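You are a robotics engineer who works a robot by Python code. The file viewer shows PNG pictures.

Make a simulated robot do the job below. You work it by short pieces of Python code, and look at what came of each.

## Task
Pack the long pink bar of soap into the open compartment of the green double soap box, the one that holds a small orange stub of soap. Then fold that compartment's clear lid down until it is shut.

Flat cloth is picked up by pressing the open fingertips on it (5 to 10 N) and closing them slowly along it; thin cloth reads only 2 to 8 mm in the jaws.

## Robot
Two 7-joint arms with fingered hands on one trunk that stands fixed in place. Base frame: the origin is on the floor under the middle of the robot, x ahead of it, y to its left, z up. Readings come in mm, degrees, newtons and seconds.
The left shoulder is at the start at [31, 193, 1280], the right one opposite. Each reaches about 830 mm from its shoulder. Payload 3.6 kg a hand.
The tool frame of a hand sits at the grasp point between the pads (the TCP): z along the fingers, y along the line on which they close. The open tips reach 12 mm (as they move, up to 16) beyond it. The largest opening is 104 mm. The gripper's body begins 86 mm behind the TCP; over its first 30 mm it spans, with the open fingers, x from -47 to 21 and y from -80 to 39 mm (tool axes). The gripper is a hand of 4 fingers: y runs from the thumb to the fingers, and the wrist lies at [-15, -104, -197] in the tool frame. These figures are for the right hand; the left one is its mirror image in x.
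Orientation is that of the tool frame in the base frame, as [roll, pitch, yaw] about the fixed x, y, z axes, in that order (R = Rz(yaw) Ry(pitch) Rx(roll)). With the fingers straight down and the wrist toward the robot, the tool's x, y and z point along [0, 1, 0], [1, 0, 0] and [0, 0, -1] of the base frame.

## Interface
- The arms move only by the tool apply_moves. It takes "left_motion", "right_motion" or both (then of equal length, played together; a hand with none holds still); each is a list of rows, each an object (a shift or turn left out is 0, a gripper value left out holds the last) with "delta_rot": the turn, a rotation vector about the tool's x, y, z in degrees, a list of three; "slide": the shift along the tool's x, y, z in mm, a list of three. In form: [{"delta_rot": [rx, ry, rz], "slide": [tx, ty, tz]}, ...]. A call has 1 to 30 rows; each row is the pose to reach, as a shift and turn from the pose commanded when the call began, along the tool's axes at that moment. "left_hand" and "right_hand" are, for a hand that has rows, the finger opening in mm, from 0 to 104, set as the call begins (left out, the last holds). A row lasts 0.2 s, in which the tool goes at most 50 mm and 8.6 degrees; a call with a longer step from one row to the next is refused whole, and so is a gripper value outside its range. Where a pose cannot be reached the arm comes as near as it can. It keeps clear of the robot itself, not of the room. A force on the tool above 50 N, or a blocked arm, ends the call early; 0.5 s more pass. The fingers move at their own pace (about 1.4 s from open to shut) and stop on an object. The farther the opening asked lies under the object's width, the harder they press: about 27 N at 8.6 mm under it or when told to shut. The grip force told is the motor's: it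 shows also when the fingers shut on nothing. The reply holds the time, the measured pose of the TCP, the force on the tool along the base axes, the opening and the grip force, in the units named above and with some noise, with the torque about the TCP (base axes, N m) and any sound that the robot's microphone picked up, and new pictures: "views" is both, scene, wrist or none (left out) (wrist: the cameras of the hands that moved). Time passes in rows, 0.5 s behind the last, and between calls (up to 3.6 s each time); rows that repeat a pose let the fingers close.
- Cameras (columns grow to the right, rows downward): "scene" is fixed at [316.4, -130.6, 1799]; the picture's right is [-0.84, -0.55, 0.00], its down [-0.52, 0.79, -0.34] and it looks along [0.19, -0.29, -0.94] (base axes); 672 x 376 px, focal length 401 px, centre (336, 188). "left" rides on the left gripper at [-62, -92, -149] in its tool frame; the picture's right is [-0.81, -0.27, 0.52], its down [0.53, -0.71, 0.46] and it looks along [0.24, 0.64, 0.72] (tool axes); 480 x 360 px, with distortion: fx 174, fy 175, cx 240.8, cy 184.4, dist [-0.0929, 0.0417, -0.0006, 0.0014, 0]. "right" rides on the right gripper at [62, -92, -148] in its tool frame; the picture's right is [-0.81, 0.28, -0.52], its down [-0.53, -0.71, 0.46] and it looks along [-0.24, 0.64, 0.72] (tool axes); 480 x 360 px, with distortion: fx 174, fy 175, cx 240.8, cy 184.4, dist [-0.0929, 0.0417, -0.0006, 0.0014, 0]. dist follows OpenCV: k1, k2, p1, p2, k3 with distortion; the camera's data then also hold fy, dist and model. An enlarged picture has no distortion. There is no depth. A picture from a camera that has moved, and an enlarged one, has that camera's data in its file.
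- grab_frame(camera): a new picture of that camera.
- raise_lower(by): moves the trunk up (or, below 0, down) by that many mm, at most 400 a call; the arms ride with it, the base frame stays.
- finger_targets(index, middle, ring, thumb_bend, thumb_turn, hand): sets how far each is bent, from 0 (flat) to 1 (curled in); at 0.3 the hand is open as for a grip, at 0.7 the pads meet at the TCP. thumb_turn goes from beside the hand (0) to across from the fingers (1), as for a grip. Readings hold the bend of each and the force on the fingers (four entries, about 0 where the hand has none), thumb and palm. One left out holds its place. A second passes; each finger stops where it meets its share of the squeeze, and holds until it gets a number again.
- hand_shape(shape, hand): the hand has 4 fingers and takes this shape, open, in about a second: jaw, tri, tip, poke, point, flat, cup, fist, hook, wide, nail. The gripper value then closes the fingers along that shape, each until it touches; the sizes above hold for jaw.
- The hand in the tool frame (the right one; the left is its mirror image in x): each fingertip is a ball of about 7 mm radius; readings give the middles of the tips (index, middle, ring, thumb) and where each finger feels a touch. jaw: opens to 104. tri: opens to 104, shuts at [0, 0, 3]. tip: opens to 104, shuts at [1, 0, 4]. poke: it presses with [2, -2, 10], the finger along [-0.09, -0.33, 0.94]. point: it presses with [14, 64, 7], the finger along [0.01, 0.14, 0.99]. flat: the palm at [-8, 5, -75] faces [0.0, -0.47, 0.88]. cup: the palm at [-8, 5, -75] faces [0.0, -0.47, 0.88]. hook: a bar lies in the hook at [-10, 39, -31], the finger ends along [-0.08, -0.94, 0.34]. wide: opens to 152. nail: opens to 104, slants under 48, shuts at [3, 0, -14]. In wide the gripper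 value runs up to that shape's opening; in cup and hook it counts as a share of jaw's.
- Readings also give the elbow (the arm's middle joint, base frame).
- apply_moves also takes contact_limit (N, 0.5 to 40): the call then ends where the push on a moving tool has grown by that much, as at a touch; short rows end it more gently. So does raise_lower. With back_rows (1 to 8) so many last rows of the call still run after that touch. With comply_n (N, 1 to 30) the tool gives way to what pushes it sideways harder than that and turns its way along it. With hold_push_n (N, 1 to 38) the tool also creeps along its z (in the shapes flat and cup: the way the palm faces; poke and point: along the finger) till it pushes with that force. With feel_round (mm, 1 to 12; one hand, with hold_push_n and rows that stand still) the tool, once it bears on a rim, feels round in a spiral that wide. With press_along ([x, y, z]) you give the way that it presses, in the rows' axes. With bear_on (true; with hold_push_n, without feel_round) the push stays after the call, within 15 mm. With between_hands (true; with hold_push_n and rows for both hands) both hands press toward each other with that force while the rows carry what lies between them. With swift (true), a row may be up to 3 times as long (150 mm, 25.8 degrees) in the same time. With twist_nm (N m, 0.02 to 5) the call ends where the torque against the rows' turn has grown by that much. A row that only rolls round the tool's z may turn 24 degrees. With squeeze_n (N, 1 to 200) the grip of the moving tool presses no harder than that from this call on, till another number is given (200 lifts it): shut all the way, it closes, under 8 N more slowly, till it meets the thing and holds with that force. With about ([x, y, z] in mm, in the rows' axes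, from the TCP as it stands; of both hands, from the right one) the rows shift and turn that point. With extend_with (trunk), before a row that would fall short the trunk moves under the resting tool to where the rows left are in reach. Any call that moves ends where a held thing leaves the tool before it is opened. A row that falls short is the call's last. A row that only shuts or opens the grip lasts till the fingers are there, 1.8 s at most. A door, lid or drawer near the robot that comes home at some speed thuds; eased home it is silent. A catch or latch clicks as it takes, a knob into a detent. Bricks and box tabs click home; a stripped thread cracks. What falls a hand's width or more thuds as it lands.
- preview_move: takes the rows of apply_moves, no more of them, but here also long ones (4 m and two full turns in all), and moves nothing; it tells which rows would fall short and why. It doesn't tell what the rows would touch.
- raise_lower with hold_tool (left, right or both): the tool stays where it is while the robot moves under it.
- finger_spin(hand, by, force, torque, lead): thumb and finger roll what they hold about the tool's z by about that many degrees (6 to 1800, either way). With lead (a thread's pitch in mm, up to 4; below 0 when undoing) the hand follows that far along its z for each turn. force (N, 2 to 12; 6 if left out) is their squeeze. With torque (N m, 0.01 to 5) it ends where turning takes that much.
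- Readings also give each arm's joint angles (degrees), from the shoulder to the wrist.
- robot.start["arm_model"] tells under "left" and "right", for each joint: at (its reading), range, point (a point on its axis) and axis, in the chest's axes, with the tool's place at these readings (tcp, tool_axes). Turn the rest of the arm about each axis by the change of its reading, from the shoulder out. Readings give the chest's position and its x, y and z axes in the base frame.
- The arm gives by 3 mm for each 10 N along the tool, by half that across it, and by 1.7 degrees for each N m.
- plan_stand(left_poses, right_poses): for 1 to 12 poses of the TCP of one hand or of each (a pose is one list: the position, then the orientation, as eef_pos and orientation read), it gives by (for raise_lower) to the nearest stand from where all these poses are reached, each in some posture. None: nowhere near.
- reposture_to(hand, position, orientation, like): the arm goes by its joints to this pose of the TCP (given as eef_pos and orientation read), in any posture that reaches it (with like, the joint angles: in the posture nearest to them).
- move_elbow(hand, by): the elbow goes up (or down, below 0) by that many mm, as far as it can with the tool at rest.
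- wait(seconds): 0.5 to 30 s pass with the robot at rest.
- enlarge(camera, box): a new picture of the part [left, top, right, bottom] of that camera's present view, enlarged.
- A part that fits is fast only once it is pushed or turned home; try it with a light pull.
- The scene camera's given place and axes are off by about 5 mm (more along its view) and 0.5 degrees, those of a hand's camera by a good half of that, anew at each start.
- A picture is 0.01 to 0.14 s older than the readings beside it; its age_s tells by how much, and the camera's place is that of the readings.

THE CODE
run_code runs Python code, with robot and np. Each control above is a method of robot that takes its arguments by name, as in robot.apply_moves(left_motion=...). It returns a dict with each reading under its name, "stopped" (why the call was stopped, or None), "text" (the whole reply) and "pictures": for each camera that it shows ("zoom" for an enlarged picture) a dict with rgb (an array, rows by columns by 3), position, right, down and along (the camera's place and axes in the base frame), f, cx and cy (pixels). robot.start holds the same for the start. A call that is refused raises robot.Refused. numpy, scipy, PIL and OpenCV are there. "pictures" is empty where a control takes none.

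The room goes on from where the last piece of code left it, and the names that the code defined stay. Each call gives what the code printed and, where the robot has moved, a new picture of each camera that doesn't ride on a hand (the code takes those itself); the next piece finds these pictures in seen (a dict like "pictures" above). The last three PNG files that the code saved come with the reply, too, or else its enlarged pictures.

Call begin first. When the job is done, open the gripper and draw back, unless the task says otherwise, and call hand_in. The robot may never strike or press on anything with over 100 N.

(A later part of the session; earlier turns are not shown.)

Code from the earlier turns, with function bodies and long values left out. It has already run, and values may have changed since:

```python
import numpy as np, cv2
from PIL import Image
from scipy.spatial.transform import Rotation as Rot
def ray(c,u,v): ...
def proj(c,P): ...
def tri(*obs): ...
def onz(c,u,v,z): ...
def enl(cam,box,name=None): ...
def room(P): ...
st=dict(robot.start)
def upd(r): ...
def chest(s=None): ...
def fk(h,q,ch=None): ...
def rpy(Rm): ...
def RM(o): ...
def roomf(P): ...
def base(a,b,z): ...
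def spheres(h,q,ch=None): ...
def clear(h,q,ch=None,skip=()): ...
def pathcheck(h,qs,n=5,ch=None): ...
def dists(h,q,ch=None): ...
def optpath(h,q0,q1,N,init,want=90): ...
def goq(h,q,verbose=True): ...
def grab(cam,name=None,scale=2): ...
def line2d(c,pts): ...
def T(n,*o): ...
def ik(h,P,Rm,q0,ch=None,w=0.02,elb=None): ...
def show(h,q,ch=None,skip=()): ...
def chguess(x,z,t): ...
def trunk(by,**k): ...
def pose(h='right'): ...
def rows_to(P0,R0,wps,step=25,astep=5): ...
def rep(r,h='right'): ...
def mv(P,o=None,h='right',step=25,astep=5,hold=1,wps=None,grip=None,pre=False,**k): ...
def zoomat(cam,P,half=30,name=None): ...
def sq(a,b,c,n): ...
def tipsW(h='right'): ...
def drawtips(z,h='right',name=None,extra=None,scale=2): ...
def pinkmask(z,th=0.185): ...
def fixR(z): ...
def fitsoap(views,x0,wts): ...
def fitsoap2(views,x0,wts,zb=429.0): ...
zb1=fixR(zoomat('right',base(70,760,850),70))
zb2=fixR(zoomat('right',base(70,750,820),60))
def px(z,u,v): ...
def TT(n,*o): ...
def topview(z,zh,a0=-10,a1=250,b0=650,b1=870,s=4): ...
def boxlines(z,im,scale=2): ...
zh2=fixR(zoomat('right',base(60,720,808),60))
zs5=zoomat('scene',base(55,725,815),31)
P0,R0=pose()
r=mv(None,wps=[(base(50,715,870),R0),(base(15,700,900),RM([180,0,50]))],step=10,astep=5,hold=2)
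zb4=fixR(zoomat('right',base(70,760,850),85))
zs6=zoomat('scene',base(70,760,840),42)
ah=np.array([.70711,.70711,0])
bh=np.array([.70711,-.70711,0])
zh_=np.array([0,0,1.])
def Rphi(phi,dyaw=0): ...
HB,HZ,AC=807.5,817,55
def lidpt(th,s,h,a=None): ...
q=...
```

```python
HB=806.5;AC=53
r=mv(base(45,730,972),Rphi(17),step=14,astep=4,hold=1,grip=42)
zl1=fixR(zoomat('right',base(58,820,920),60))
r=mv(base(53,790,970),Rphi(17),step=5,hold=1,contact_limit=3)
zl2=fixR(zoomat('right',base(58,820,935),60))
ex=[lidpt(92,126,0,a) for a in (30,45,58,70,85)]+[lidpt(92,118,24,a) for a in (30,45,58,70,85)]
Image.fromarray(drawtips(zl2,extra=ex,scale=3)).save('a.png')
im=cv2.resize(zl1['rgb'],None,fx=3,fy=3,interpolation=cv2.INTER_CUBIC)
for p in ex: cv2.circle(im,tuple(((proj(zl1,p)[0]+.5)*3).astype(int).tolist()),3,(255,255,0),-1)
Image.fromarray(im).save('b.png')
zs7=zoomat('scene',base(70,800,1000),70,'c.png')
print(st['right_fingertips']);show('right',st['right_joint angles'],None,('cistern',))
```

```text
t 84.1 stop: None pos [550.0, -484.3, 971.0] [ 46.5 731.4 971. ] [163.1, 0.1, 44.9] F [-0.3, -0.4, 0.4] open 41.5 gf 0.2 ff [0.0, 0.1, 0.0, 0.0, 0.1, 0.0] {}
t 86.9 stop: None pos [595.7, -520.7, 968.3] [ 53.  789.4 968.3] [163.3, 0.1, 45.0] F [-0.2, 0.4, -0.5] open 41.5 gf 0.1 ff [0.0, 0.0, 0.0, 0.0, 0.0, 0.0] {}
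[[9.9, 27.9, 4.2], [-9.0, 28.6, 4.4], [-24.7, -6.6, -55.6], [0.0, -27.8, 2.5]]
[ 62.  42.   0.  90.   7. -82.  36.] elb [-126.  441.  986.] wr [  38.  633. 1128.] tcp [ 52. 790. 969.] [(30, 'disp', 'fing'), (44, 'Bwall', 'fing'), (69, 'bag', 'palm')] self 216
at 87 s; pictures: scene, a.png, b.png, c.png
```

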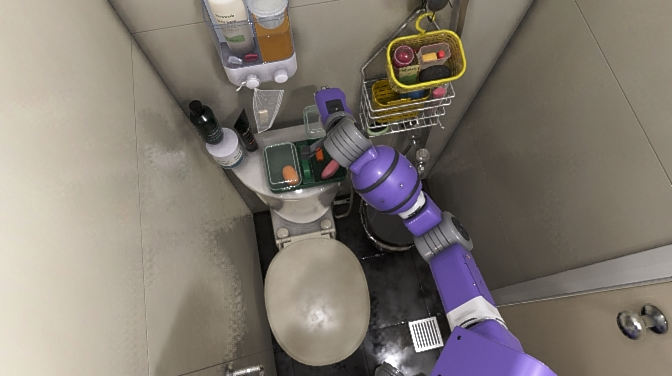

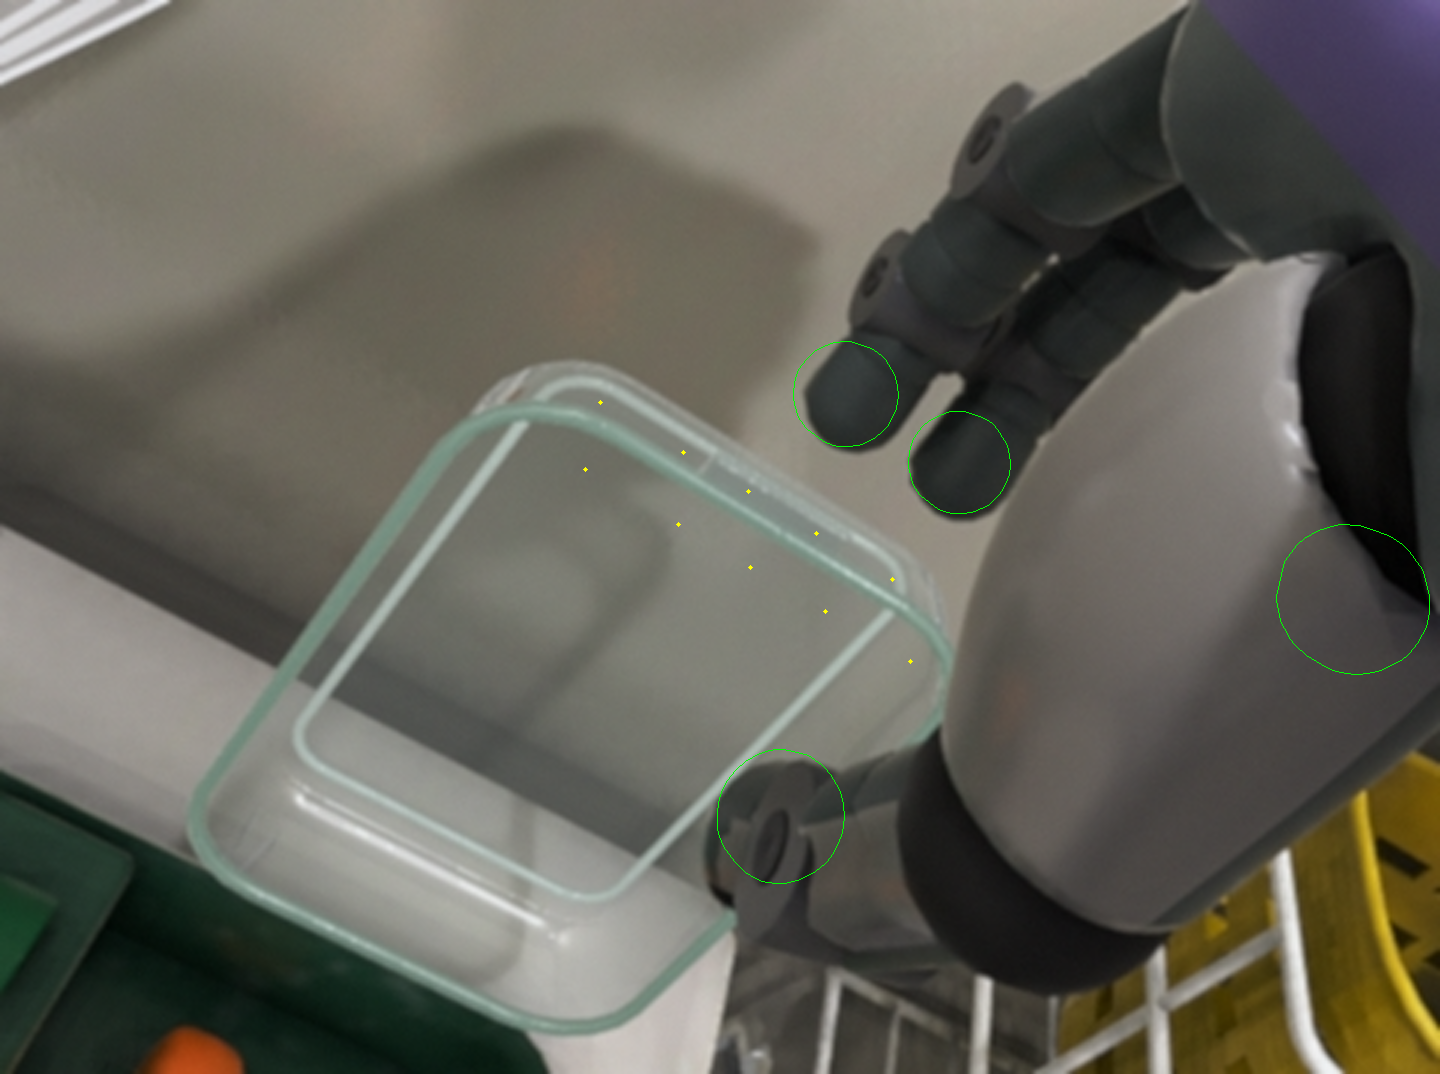

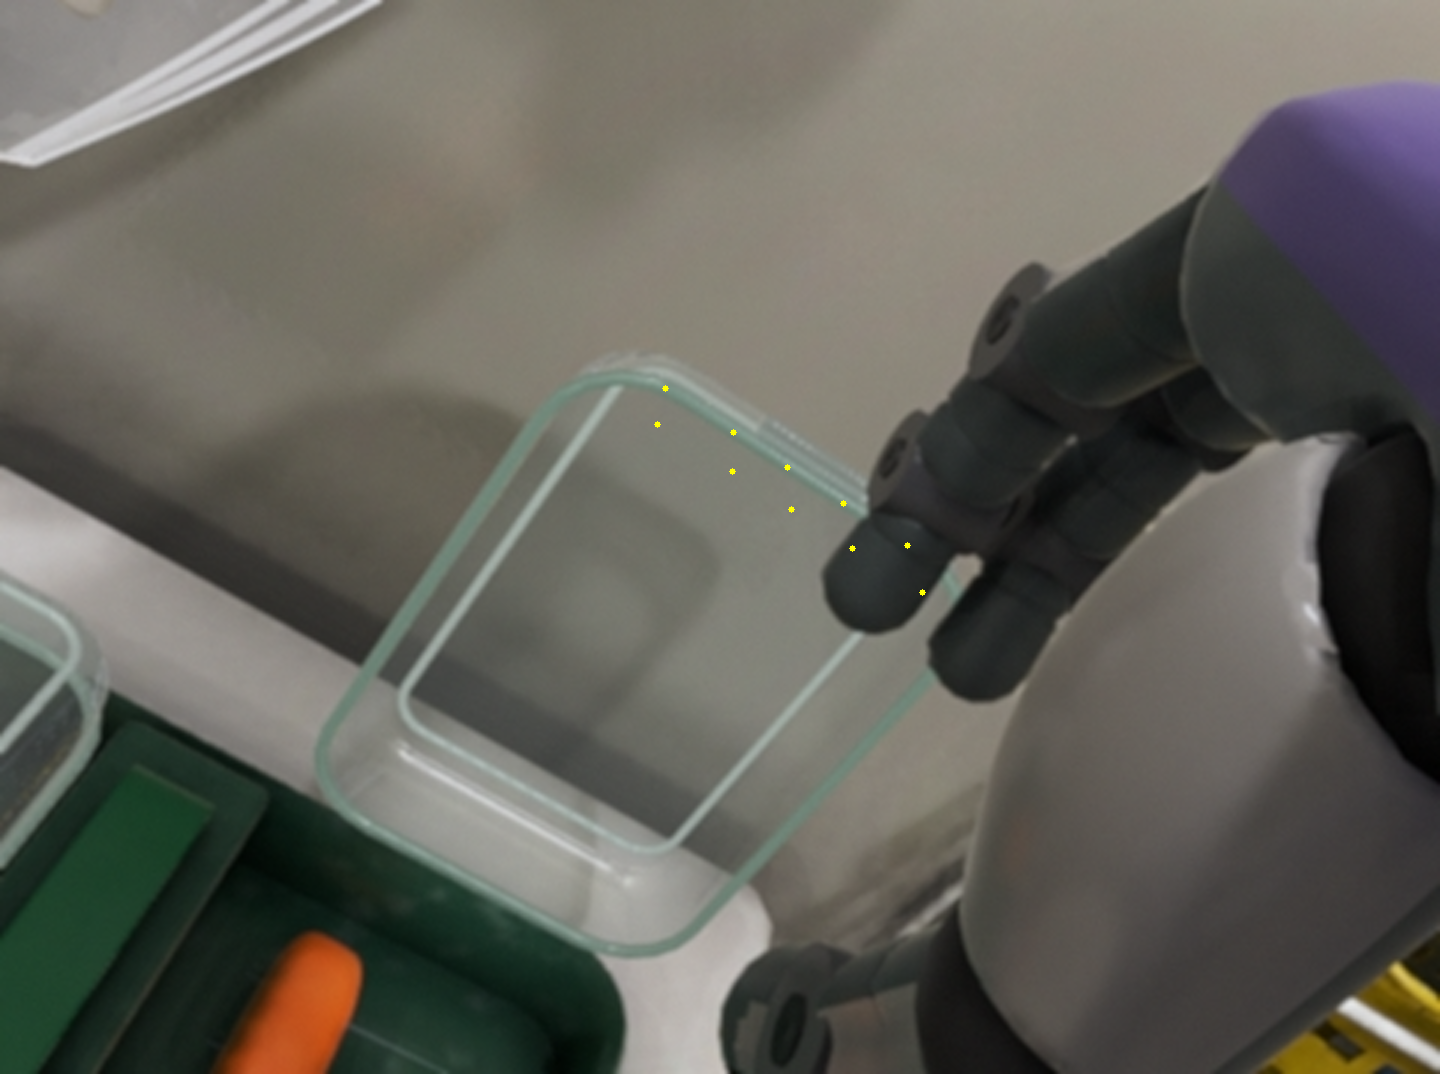

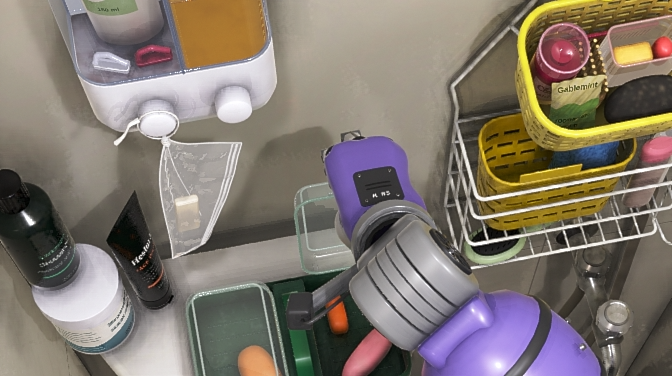

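```python
def p3(z,u,v): return (z,(u+.5)/3-.5,(v+.5)/3-.5)
P,e=tri(p3(zl2,712,453),p3(zl1,764,418),px(zb4,1060,152));print('tab L',roomf(P),e)
P,e=tri(p3(zl2,697,474),p3(zl1,755,440));print('tab L root',roomf(P),e)
def plane(z,p1,p2,f=p3):
    o,d1=ray(*f(z,*p1));_,d2=ray(*f(z,*p2));
    # line parallel to a: give (b,z) ray in side view
    d=roomf((d1+d2)/2);o=roomf(o);n=np.array([-d[2],d[1]]);n/=np.linalg.norm(n);return n,n@o[1:]
def solve(ls):
    A=np.array([l[0] for l in ls]);b=np.array([l[1] for l in ls]);s=np.linalg.lstsq(A,b,rcond=None)[0];return s,(A@s-b)
def sh(l,db=-1.5): return l[0],l[1]+l[0][0]*db
print('rim top',solve([plane(zl2,(697,474),(800,540)),plane(zl1,(755,440),(830,490)),sh(plane(zb1,(1165,65),(1230,148),px)),sh(plane(zb2,(1175,65),(1245,138),px))]))
print('dome line top',solve([plane(zl2,(660,420),(860,548)),sh(plane(zb1,(1060,105),(1130,195),px)),sh(plane(zb2,(1130,78),(1210,163),px))]))
print('rim bottom',solve([plane(zl2,(280,912),(480,1005)),plane(zl1,(400,842),(560,930)),sh(plane(zb1,(590,600),(660,665),px)),sh(plane(zb2,(750,465),(810,520),px))]))
print('dome line bottom',solve([plane(zl2,(350,782),(520,875)),plane(zl1,(450,748),(600,832)),sh(plane(zb1,(610,540),(680,620),px)),sh(plane(zb2,(800,420),(880,497),px))]))
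```

```text
tab L [ 68.7 826.4 944.7] [0.7, 0.7, 0.3]
tab L root [ 68.9 822.4 942.8] [0.8, 0.8]
rim top (array([820.5, 943.7]), array([-0.1, -0.5, -1. ,  1.5]))
dome line top (array([839.1, 932.3]), array([-0.5, -0.8,  1.2]))
rim bottom (array([808.1, 818.2]), array([ 0.3, -1. , -0.9,  1.5]))
dome line bottom (array([830.6, 825.9]), array([ 0.1, -0.6, -0.7,  1.2]))
at 87 s; pictures: none, as the robot has not moved
```

```python
HB,HZ,AC=807.5,817,55
Pg=lidpt(95.3,106,12);print(roomf(Pg))
r=mv(base(55,831,965),Rphi(17),step=4,hold=0,contact_limit=2.5)
if not r['stopped']:
    r=mv(Pg,Rphi(17),step=3,hold=1,contact_limit=2.0)
def look(P=None,half=75,sh=60):
    P=base(58,790,880) if P is None else P
    z=fixR(zoomat('right',P,half));Image.fromarray(drawtips(z,scale=2)).save('a.png')
    s=zoomat('scene',P,sh);Image.fromarray(s['rgb']).resize((1008,564),Image.LANCZOS).save('c.png')
    print(roomf(tipsW()).round(1).tolist(),st.get('right_touch'));return z,s
z,s=look()
```

```text
[ 55.  829.2 921.4]
t 89.5 stop: None pos [627.0, -548.5, 965.2] [ 55.5 831.2 965.2] [162.9, 0.2, 45.1] F [0.6, -0.6, 0.0] open 41.5 gf 0.0 ff [0.0, 0.1, 0.1, 0.0, 0.1, 0.1] {}
t 92.9 stop: None pos [624.4, -549.0, 923.0] [ 53.3 829.7 923. ] [162.7, 0.1, 44.9] F [-0.4, -0.3, 0.3] open 41.5 gf 0.0 ff [0.1, 0.0, 0.0, 0.0, 0.1, 0.0] {}
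[[63.2, 857.6, 927.3], [44.3, 858.3, 927.3], [28.7, 806.8, 974.2], [53.3, 803.9, 912.3]] [None, None, None, [0.5, -38.3, -7.6]]
at 93 s; pictures: scene, a.png, c.png
```

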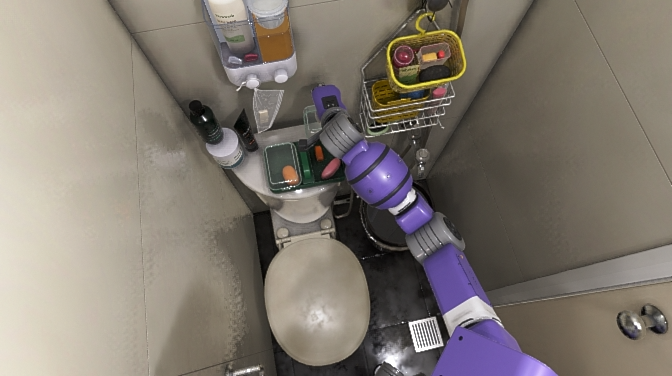

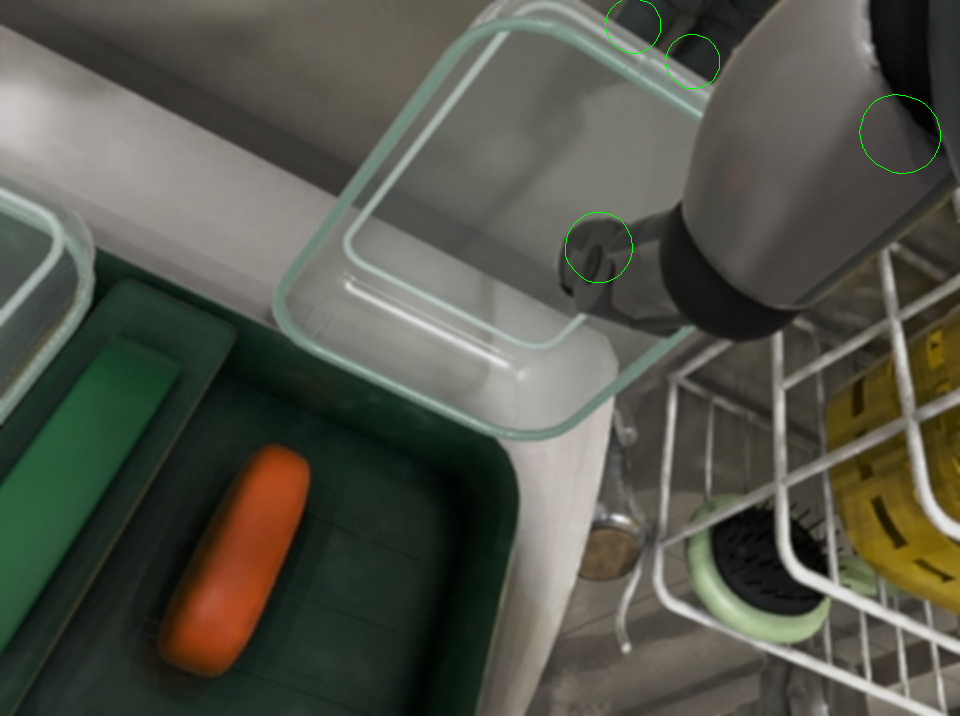

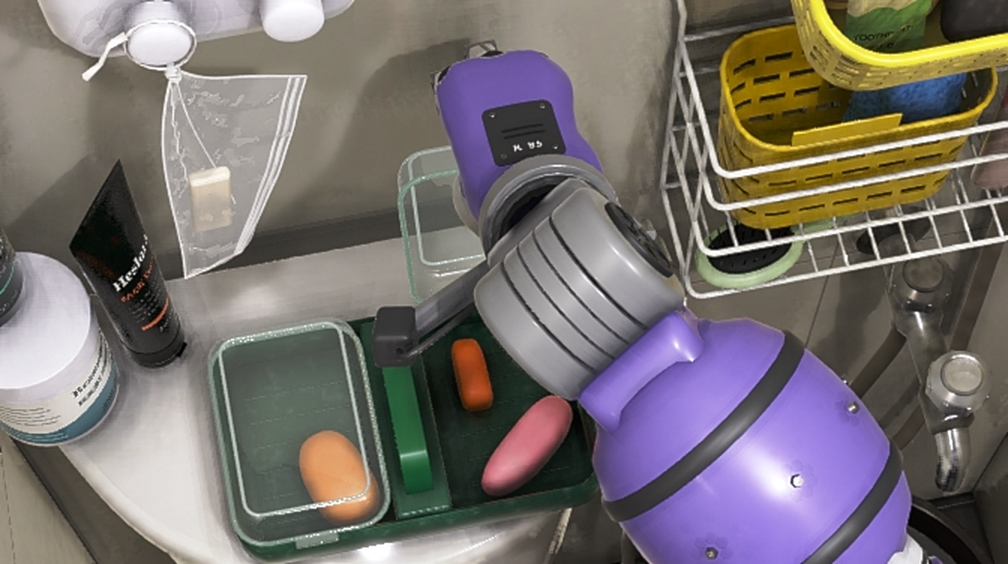

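```python
def upd(r):
    for k in ('right_touch','left_touch'): st.pop(k,None)
    for k,v in r.items():
        if k not in('pictures',): st[k]=v
    return r
def arc(t0,t1,dt=1.5,s=104,h=12,phi=lambda th:17+(95-th)*0.65):
    n=int(np.ceil(abs(t1-t0)/dt));return [(lidpt(th,s,h),Rphi(phi(th))) for th in np.linspace(t0,t1,n+1)[1:]]
r=mv(None,wps=arc(95,68),step=8,hold=1,contact_limit=3);print(r['text'][-400:])
z,s=look(base(58,770,890),85)
```

```text
t 97.1 stop: None pos [588.9, -510.8, 918.8] [ 55.2 777.6 918.8] [145.6, -0.2, 45.3] F [-0.6, 0.6, 0.3] open 41.6 gf 0.1 ff [0.0, 0.2, 0.0, 0.0, 0.0, 0.0] {}
[9.9, 27.9, 4.2], [-9.0, 28.6, 4.4], [-24.7, -6.6, -55.6], [0.0, -27.8, 2.5]]
right_joint angles: [43.5, 37.2, 2.1, 98.1, -14.1, -62.4, 50.9]
right_elbow: [165.1, -381.8, 931.6]
right joints allow a turn about the tool's z of: [170.0, -220.0]
trunk travel left (down, up): [-398.0, 139.0]
chest position: [54.3, -0.1, 1173.7]
chest axes: [[0.879, 0.0, -0.4769], [0.0, 1.0, 0.0], [0.4769, 0.0, 0.879]]
[[65.2, 802.9, 931.1], [46.3, 803.7, 931.3], [30.2, 740.9, 960.9], [55.2, 756.1, 901.0]] None
at 97 s; pictures: scene, a.png, c.png
```

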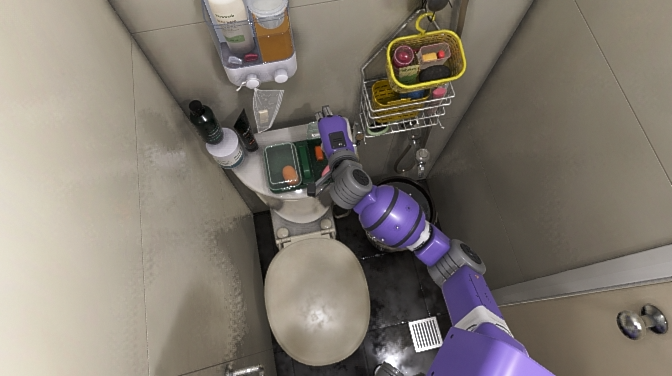

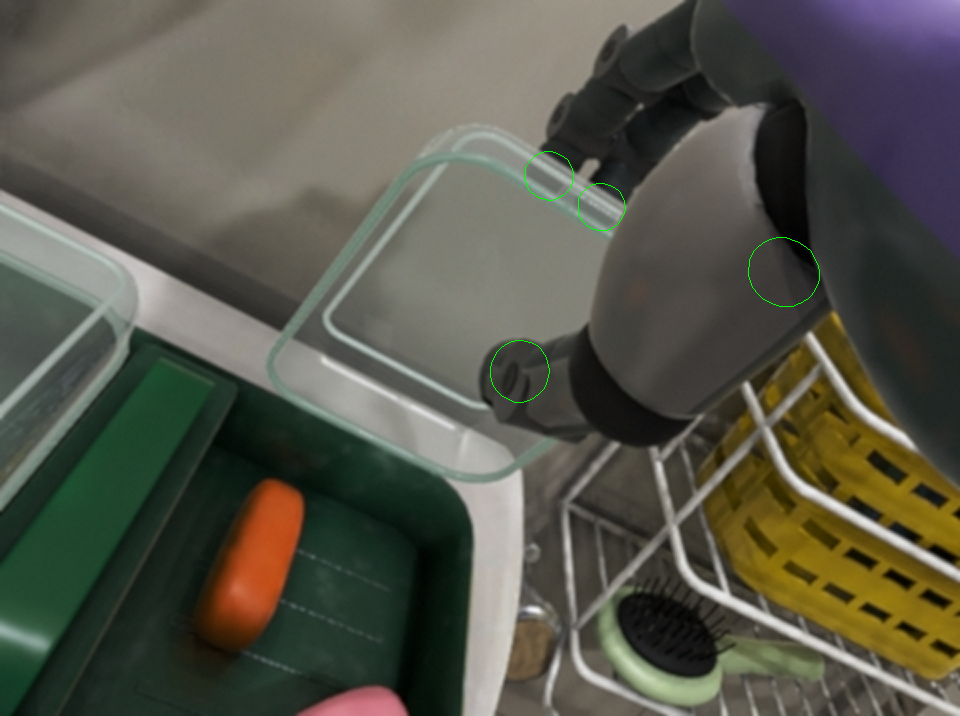

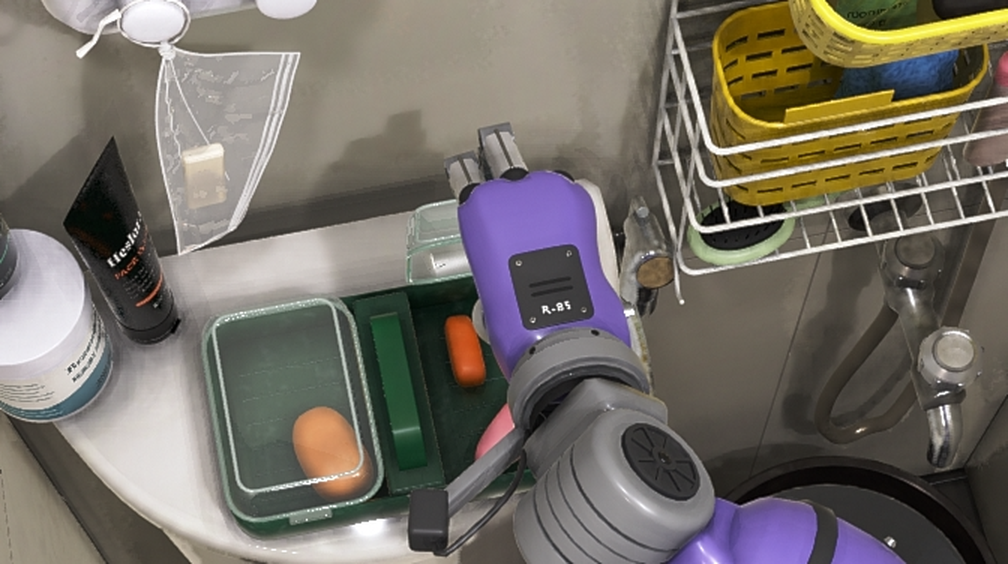

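```python
r=mv(None,wps=arc(68,38,s=103),step=8,hold=1,contact_limit=3)
z,s=look(base(58,750,870),85);show('right',st['right_joint angles'],None,('cistern',))
```

```text
t 101.5 stop: None pos [560.5, -480.0, 888.1] [ 56.9 735.7 888.1] [126.0, -0.2, 45.2] F [-1.2, 0.4, -0.2] open 41.6 gf 0.1 ff [0.0, 0.0, 0.0, 0.1, 0.0, 0.0] {}
[[66.8, 755.5, 908.2], [47.9, 756.1, 908.6], [32.0, 687.0, 915.4], [57.0, 721.4, 864.1]] None
[ 29.  27.   3. 101. -53. -48.  75.] elb [-162.  311.  887.] wr [ 41. 515. 920.] tcp [ 56. 736. 889.] [(85, 'bag', 'fing'), (86, 'rack', 'fing'), (102, 'disp', 'fing')] self 148
at 102 s; pictures: scene, a.png, c.png
```

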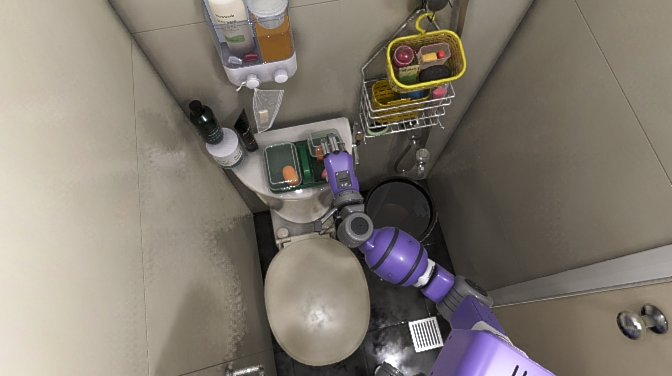

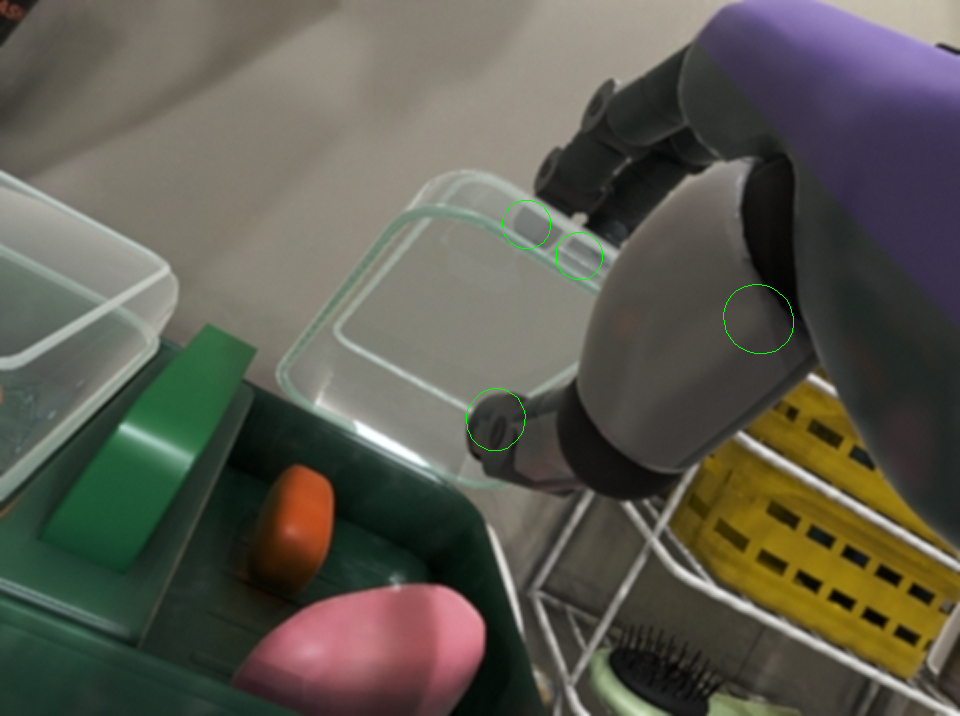

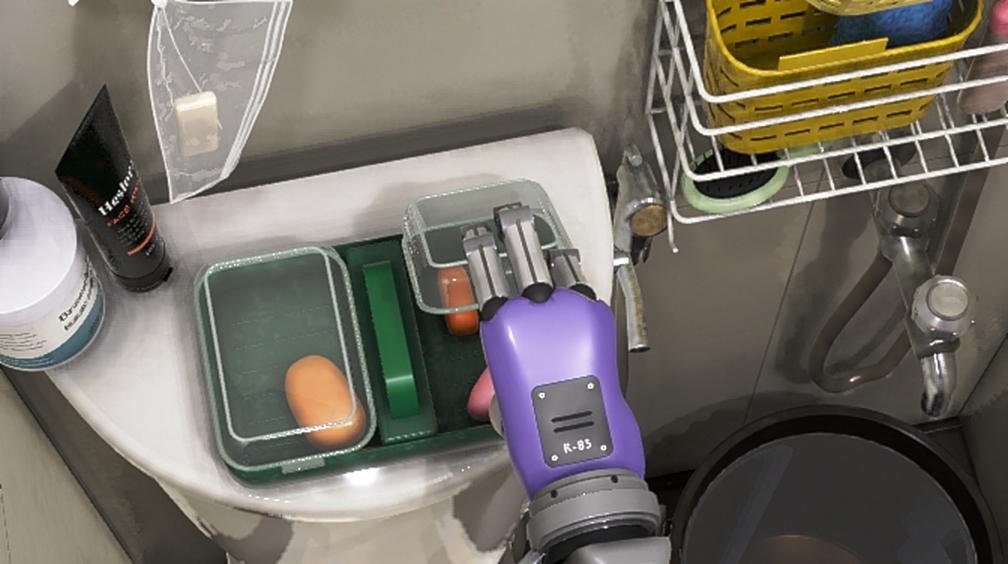

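```python
P0,R0=pose()
d=(lidpt(40,160,12)-lidpt(40,103,12))
r=mv(P0+d,R0,step=6,hold=0,contact_limit=3)
r=mv(base(58,680,960),Rphi(22),step=10,astep=4,hold=0)
r=upd(robot.hand_shape(shape='poke',hand='right'));print(r['right_fingertips'])
z,s=look(base(58,735,890),85)
zp=z
```

```text
t 104.2 stop: None pos [526.8, -450.0, 925.7] [ 54.3 690.7 925.7] [125.9, -0.1, 45.0] F [0.2, 0.6, 0.2] open 41.6 gf 0.1 ff [0.1, 0.1, 0.1, 0.1, 0.0, 0.1] {}
t 106.4 stop: None pos [522.0, -438.7, 959.6] [ 58.9 679.3 959.6] [158.0, 0.0, 45.1] F [0.2, 0.5, 0.5] open 41.6 gf 0.0 ff [0.1, 0.0, 0.1, 0.0, 0.1, 0.0] {}
[[2.3, 6.1, 4.8], [-8.9, -3.5, -41.3], [-25.5, -7.1, -52.0], [10.6, 2.3, -38.8]]
[[61.6, 686.7, 957.5], [50.2, 660.6, 996.7], [33.6, 653.3, 1005.2], [69.7, 666.9, 996.6]] None
at 108 s; pictures: scene, a.png, c.png
```

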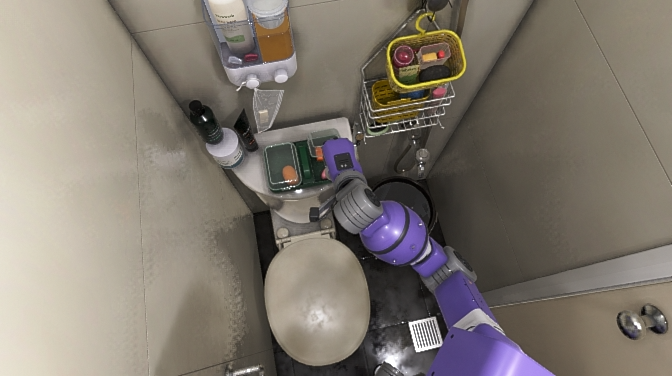

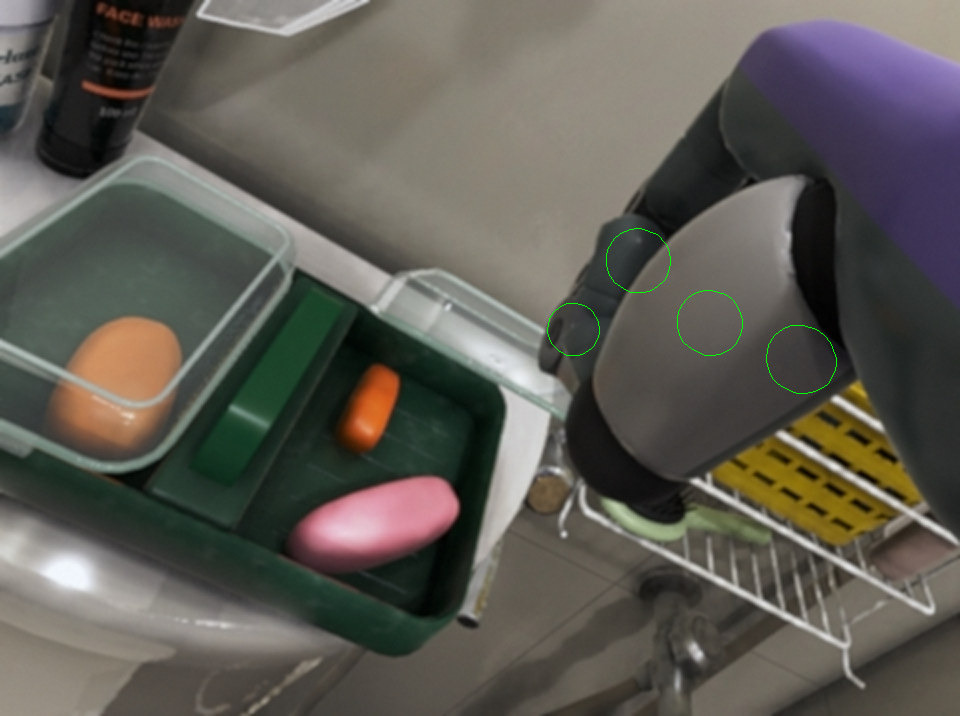

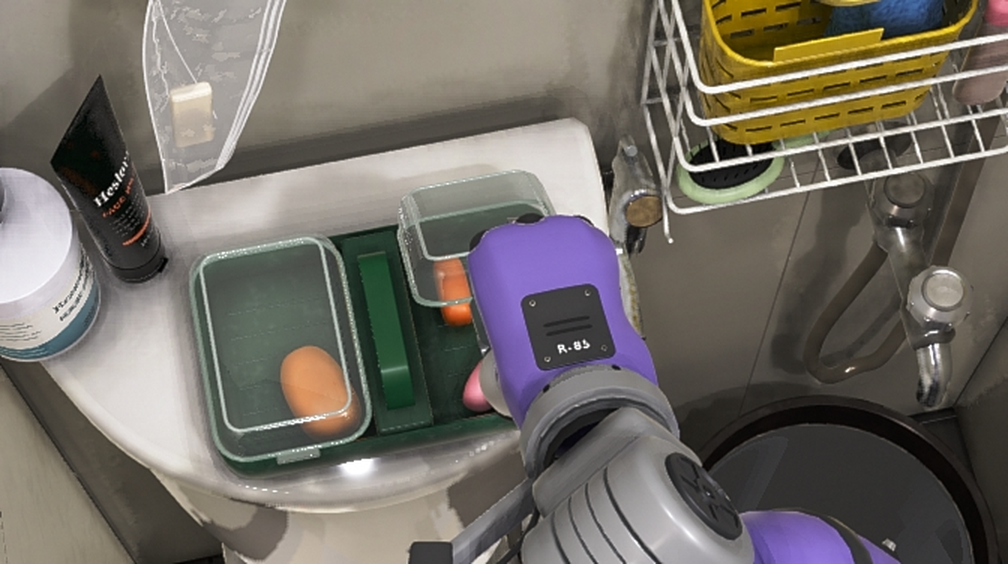

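```python
r=upd(robot.wait(seconds=0.5));tip=np.array(r['right_fingertips'][0]);print(tip)
Rp=Rphi(20)
def tp(th,s=102,h=30,a=60): return (lidpt(th,s,h,a)-Rp@tip,Rp)
r=mv(None,wps=[(base(58,760,955),Rp),tp(52)],step=8,hold=0,contact_limit=3)
r=mv(None,wps=[tp(th) for th in np.arange(50,7.9,-2)],step=8,hold=1,contact_limit=2.5)
print([l for l in r['text'].split('\n') if not l.startswith(('left','right','chest','trunk'))])
z,s=look(base(70,730,830),65,45)
```

```text
[ 2.5 -0.2  3.8]
t 113.6 stop: None pos [584.5, -504.7, 919.1] [ 56.4 770.2 919.1] [160.0, 0.3, 45.0] F [-0.5, 0.7, -0.9] open 0.2 gf 0.1 ff [0.0, 0.1, 0.0, 0.0, 0.0, 0.0] {}
t 118.4 stop: None pos [542.5, -460.6, 864.1] [ 57.9 709.3 864.1] [159.9, 0.4, 44.9] F [-0.2, 0.1, 0.1] open 0.2 gf 0.1 ff [0.0, 0.0, 0.1, 0.0, 0.0, 0.1] {}
['clock: 118.4']
[[61.4, 709.9, 861.0], [48.9, 689.0, 906.5], [33.5, 684.1, 914.4], [63.6, 691.2, 901.2]] None
at 118 s; pictures: scene, a.png, c.png
```

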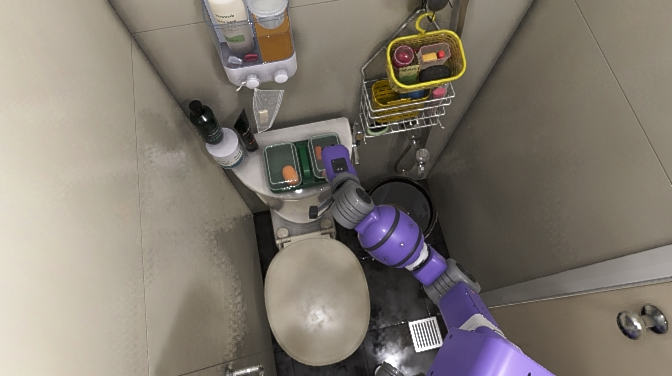

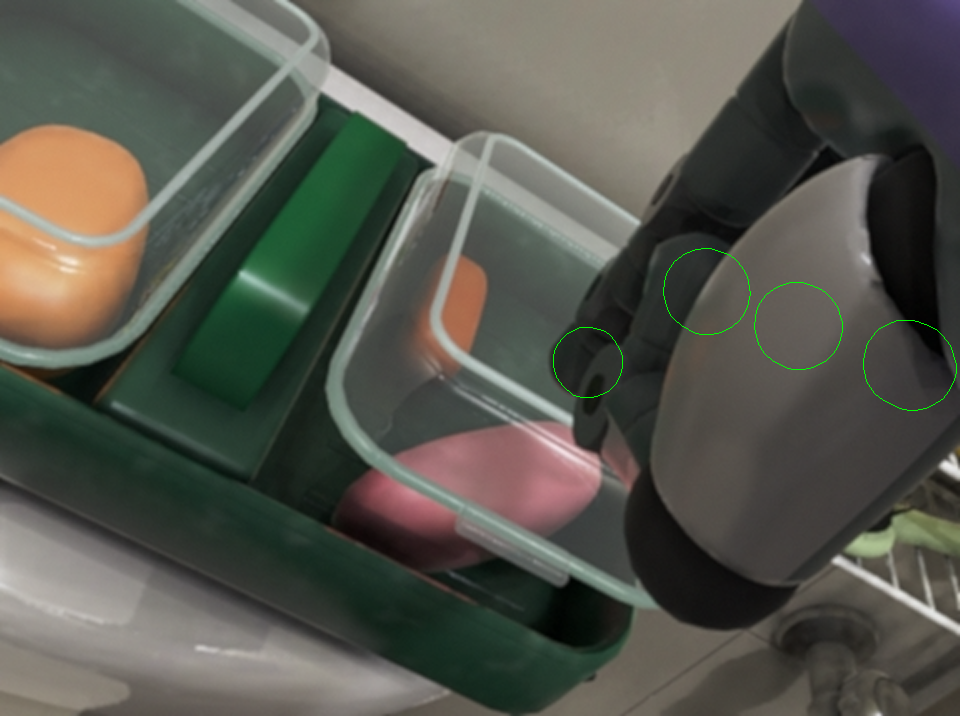

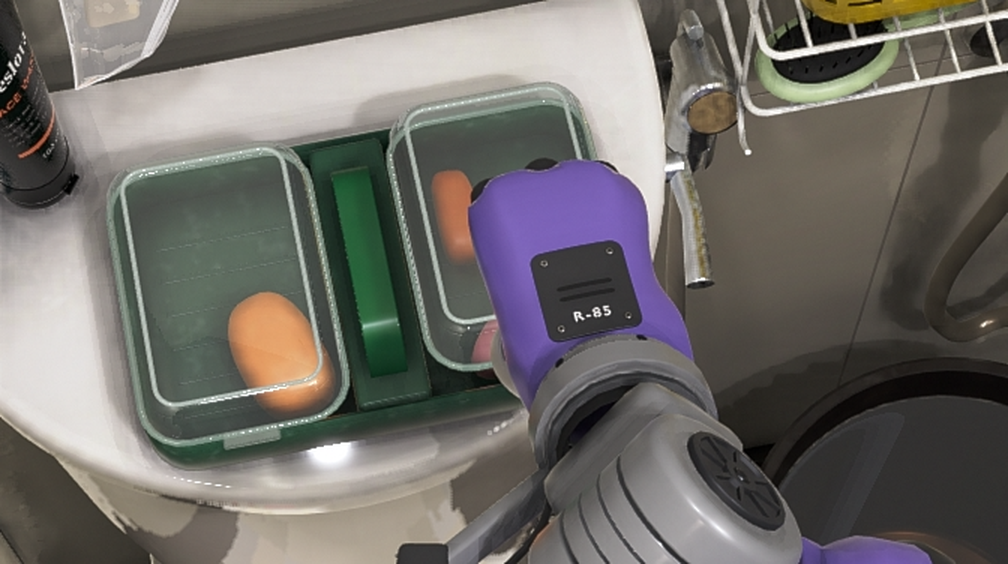

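```python
def extra(r): print([l for l in r['text'].split('\n') if not l.startswith(('left','right','chest','trunk'))])
r=mv(None,wps=[tp(th) for th in np.arange(7.3,-4.1,-0.6)],step=8,hold=0,contact_limit=5);extra(r)
z,s=look(base(90,715,825),65,45)
```

```text
t 122.4 stop: None pos [538.2, -454.0, 848.4] [ 59.5 701.6 848.4] [160.0, -0.4, 45.0] F [-0.4, 0.1, 5.3] open 0.2 gf 0.2 ff [5.3, 0.1, 0.0, 0.0, 0.0, 0.1] {}
['clock: 122.4']
[[61.9, 702.8, 845.0], [49.9, 681.4, 890.7], [34.4, 676.5, 898.4], [64.7, 683.6, 885.6]] [[4.2, 3.1, 10.5], None, None, None]
at 122 s; pictures: scene, a.png, c.png
```

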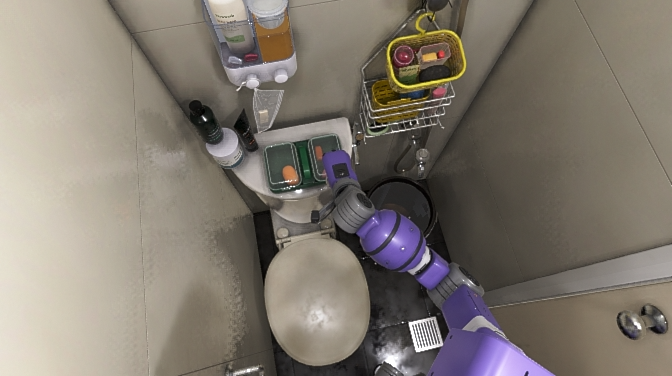

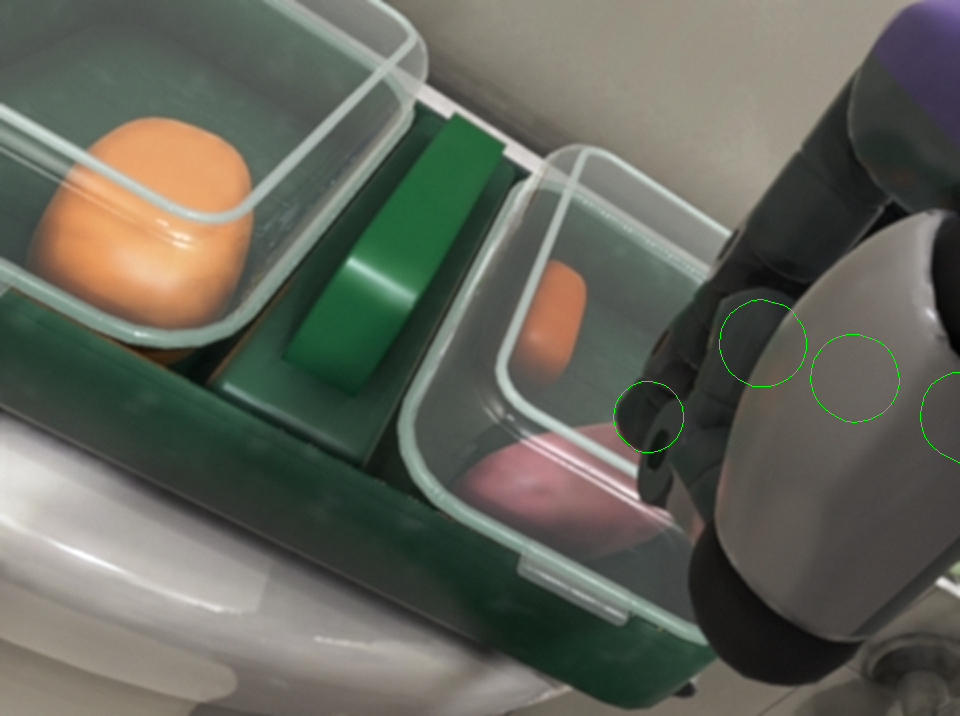

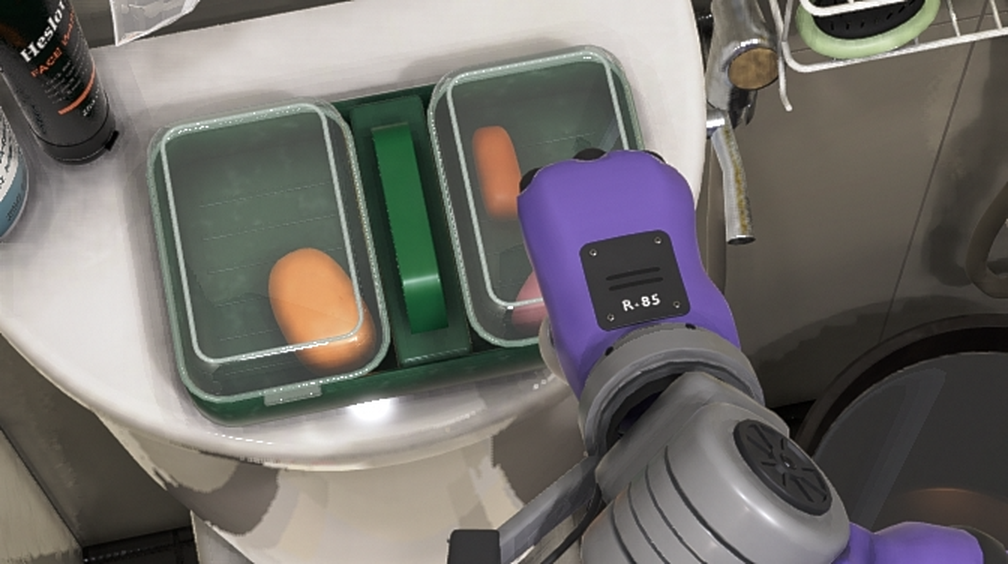

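```python
for i in range(2):
    rows=[{'slide':[float(v) for v in Rp.T@np.array([0,0,-0.5*(j+1)])]} for j in range(4)]
    r=upd(robot.apply_moves(right_motion=rows+[rows[-1]],contact_limit=4));rep(r);extra(r);print(roomf(tipsW())[0])
    if r['right_contact_force'][2]>9: break
P0,R0=pose()
r=mv(P0+[0,0,25],R0,step=3,hold=0);extra(r)
r=mv(None,wps=[(base(55,640,885),Rphi(30)),(base(60,600,850),Rphi(55))],step=10,astep=4,hold=2);extra(r)
zc1=fixR(zoomat('right',base(115,700,820),62));Image.fromarray(zc1['rgb']).resize((1440,1080),Image.LANCZOS).save('a.png')
zs8=zoomat('scene',base(115,745,820),36);Image.fromarray(zs8['rgb']).resize((1344,752),Image.LANCZOS).save('c.png')
show('right',st['right_joint angles'])
```

```text
t 123.7 stop: None pos [538.0, -453.8, 848.1] [ 59.5 701.3 848.1] [159.9, -0.6, 45.0] F [-0.8, 0.1, 6.9] open 0.2 gf 0.1 ff [7.0, 0.1, 0.1, 0.1, 0.0, 0.0] {}
['clock: 123.7']
[ 61.9 702.5 844.7]
t 125.3 stop: stopped in row 5 (right hand): the force on the tool changed by as much as was asked; the commanded pose now lies on the row's line, as far along as the tool got pos [538.4, -454.2, 848.3] [ 59.5 701.9 848.3] [159.6, -0.6, 45.1] F [-0.3, 0.2, 2.4] open 0.2 gf 0.1 ff [2.6, 0.0, 0.0, 0.0, 0.1, 0.0] {}
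['clock: 125.3', "stopped in row 5 (right hand): the force on the tool changed by as much as was asked; the commanded pose now lies on the row's line, as far along as the tool got"]
[ 61.9 703.1 845. ]
t 127.5 stop: None pos [537.9, -455.7, 872.9] [ 58.1 702.6 872.9] [159.6, -0.6, 45.1] F [0.4, -0.4, 0.5] open 0.2 gf 0.0 ff [0.1, 0.0, 0.1, 0.0, 0.0, 0.0] {}
['clock: 127.5']
t 130.8 stop: None pos [467.2, -380.4, 848.5] [ 61.4 599.3 848.5] [125.2, 0.1, 44.9] F [-0.2, 0.9, 0.2] open 0.2 gf 0.0 ff [0.0, 0.0, 0.0, 0.0, 0.0, 0.0] {}
['clock: 130.8']
[ 12.  16.  -3. 116. -73. -55.  82.] elb [-186.  205.  867.] wr [ 46. 377. 876.] tcp [ 60. 599. 847.] [(93, 'cistern', 'thumb'), (182, 'Rwall', 'fore'), (187, 'bag', 'fing')] self 81
at 131 s; pictures: scene, a.png, c.png
```

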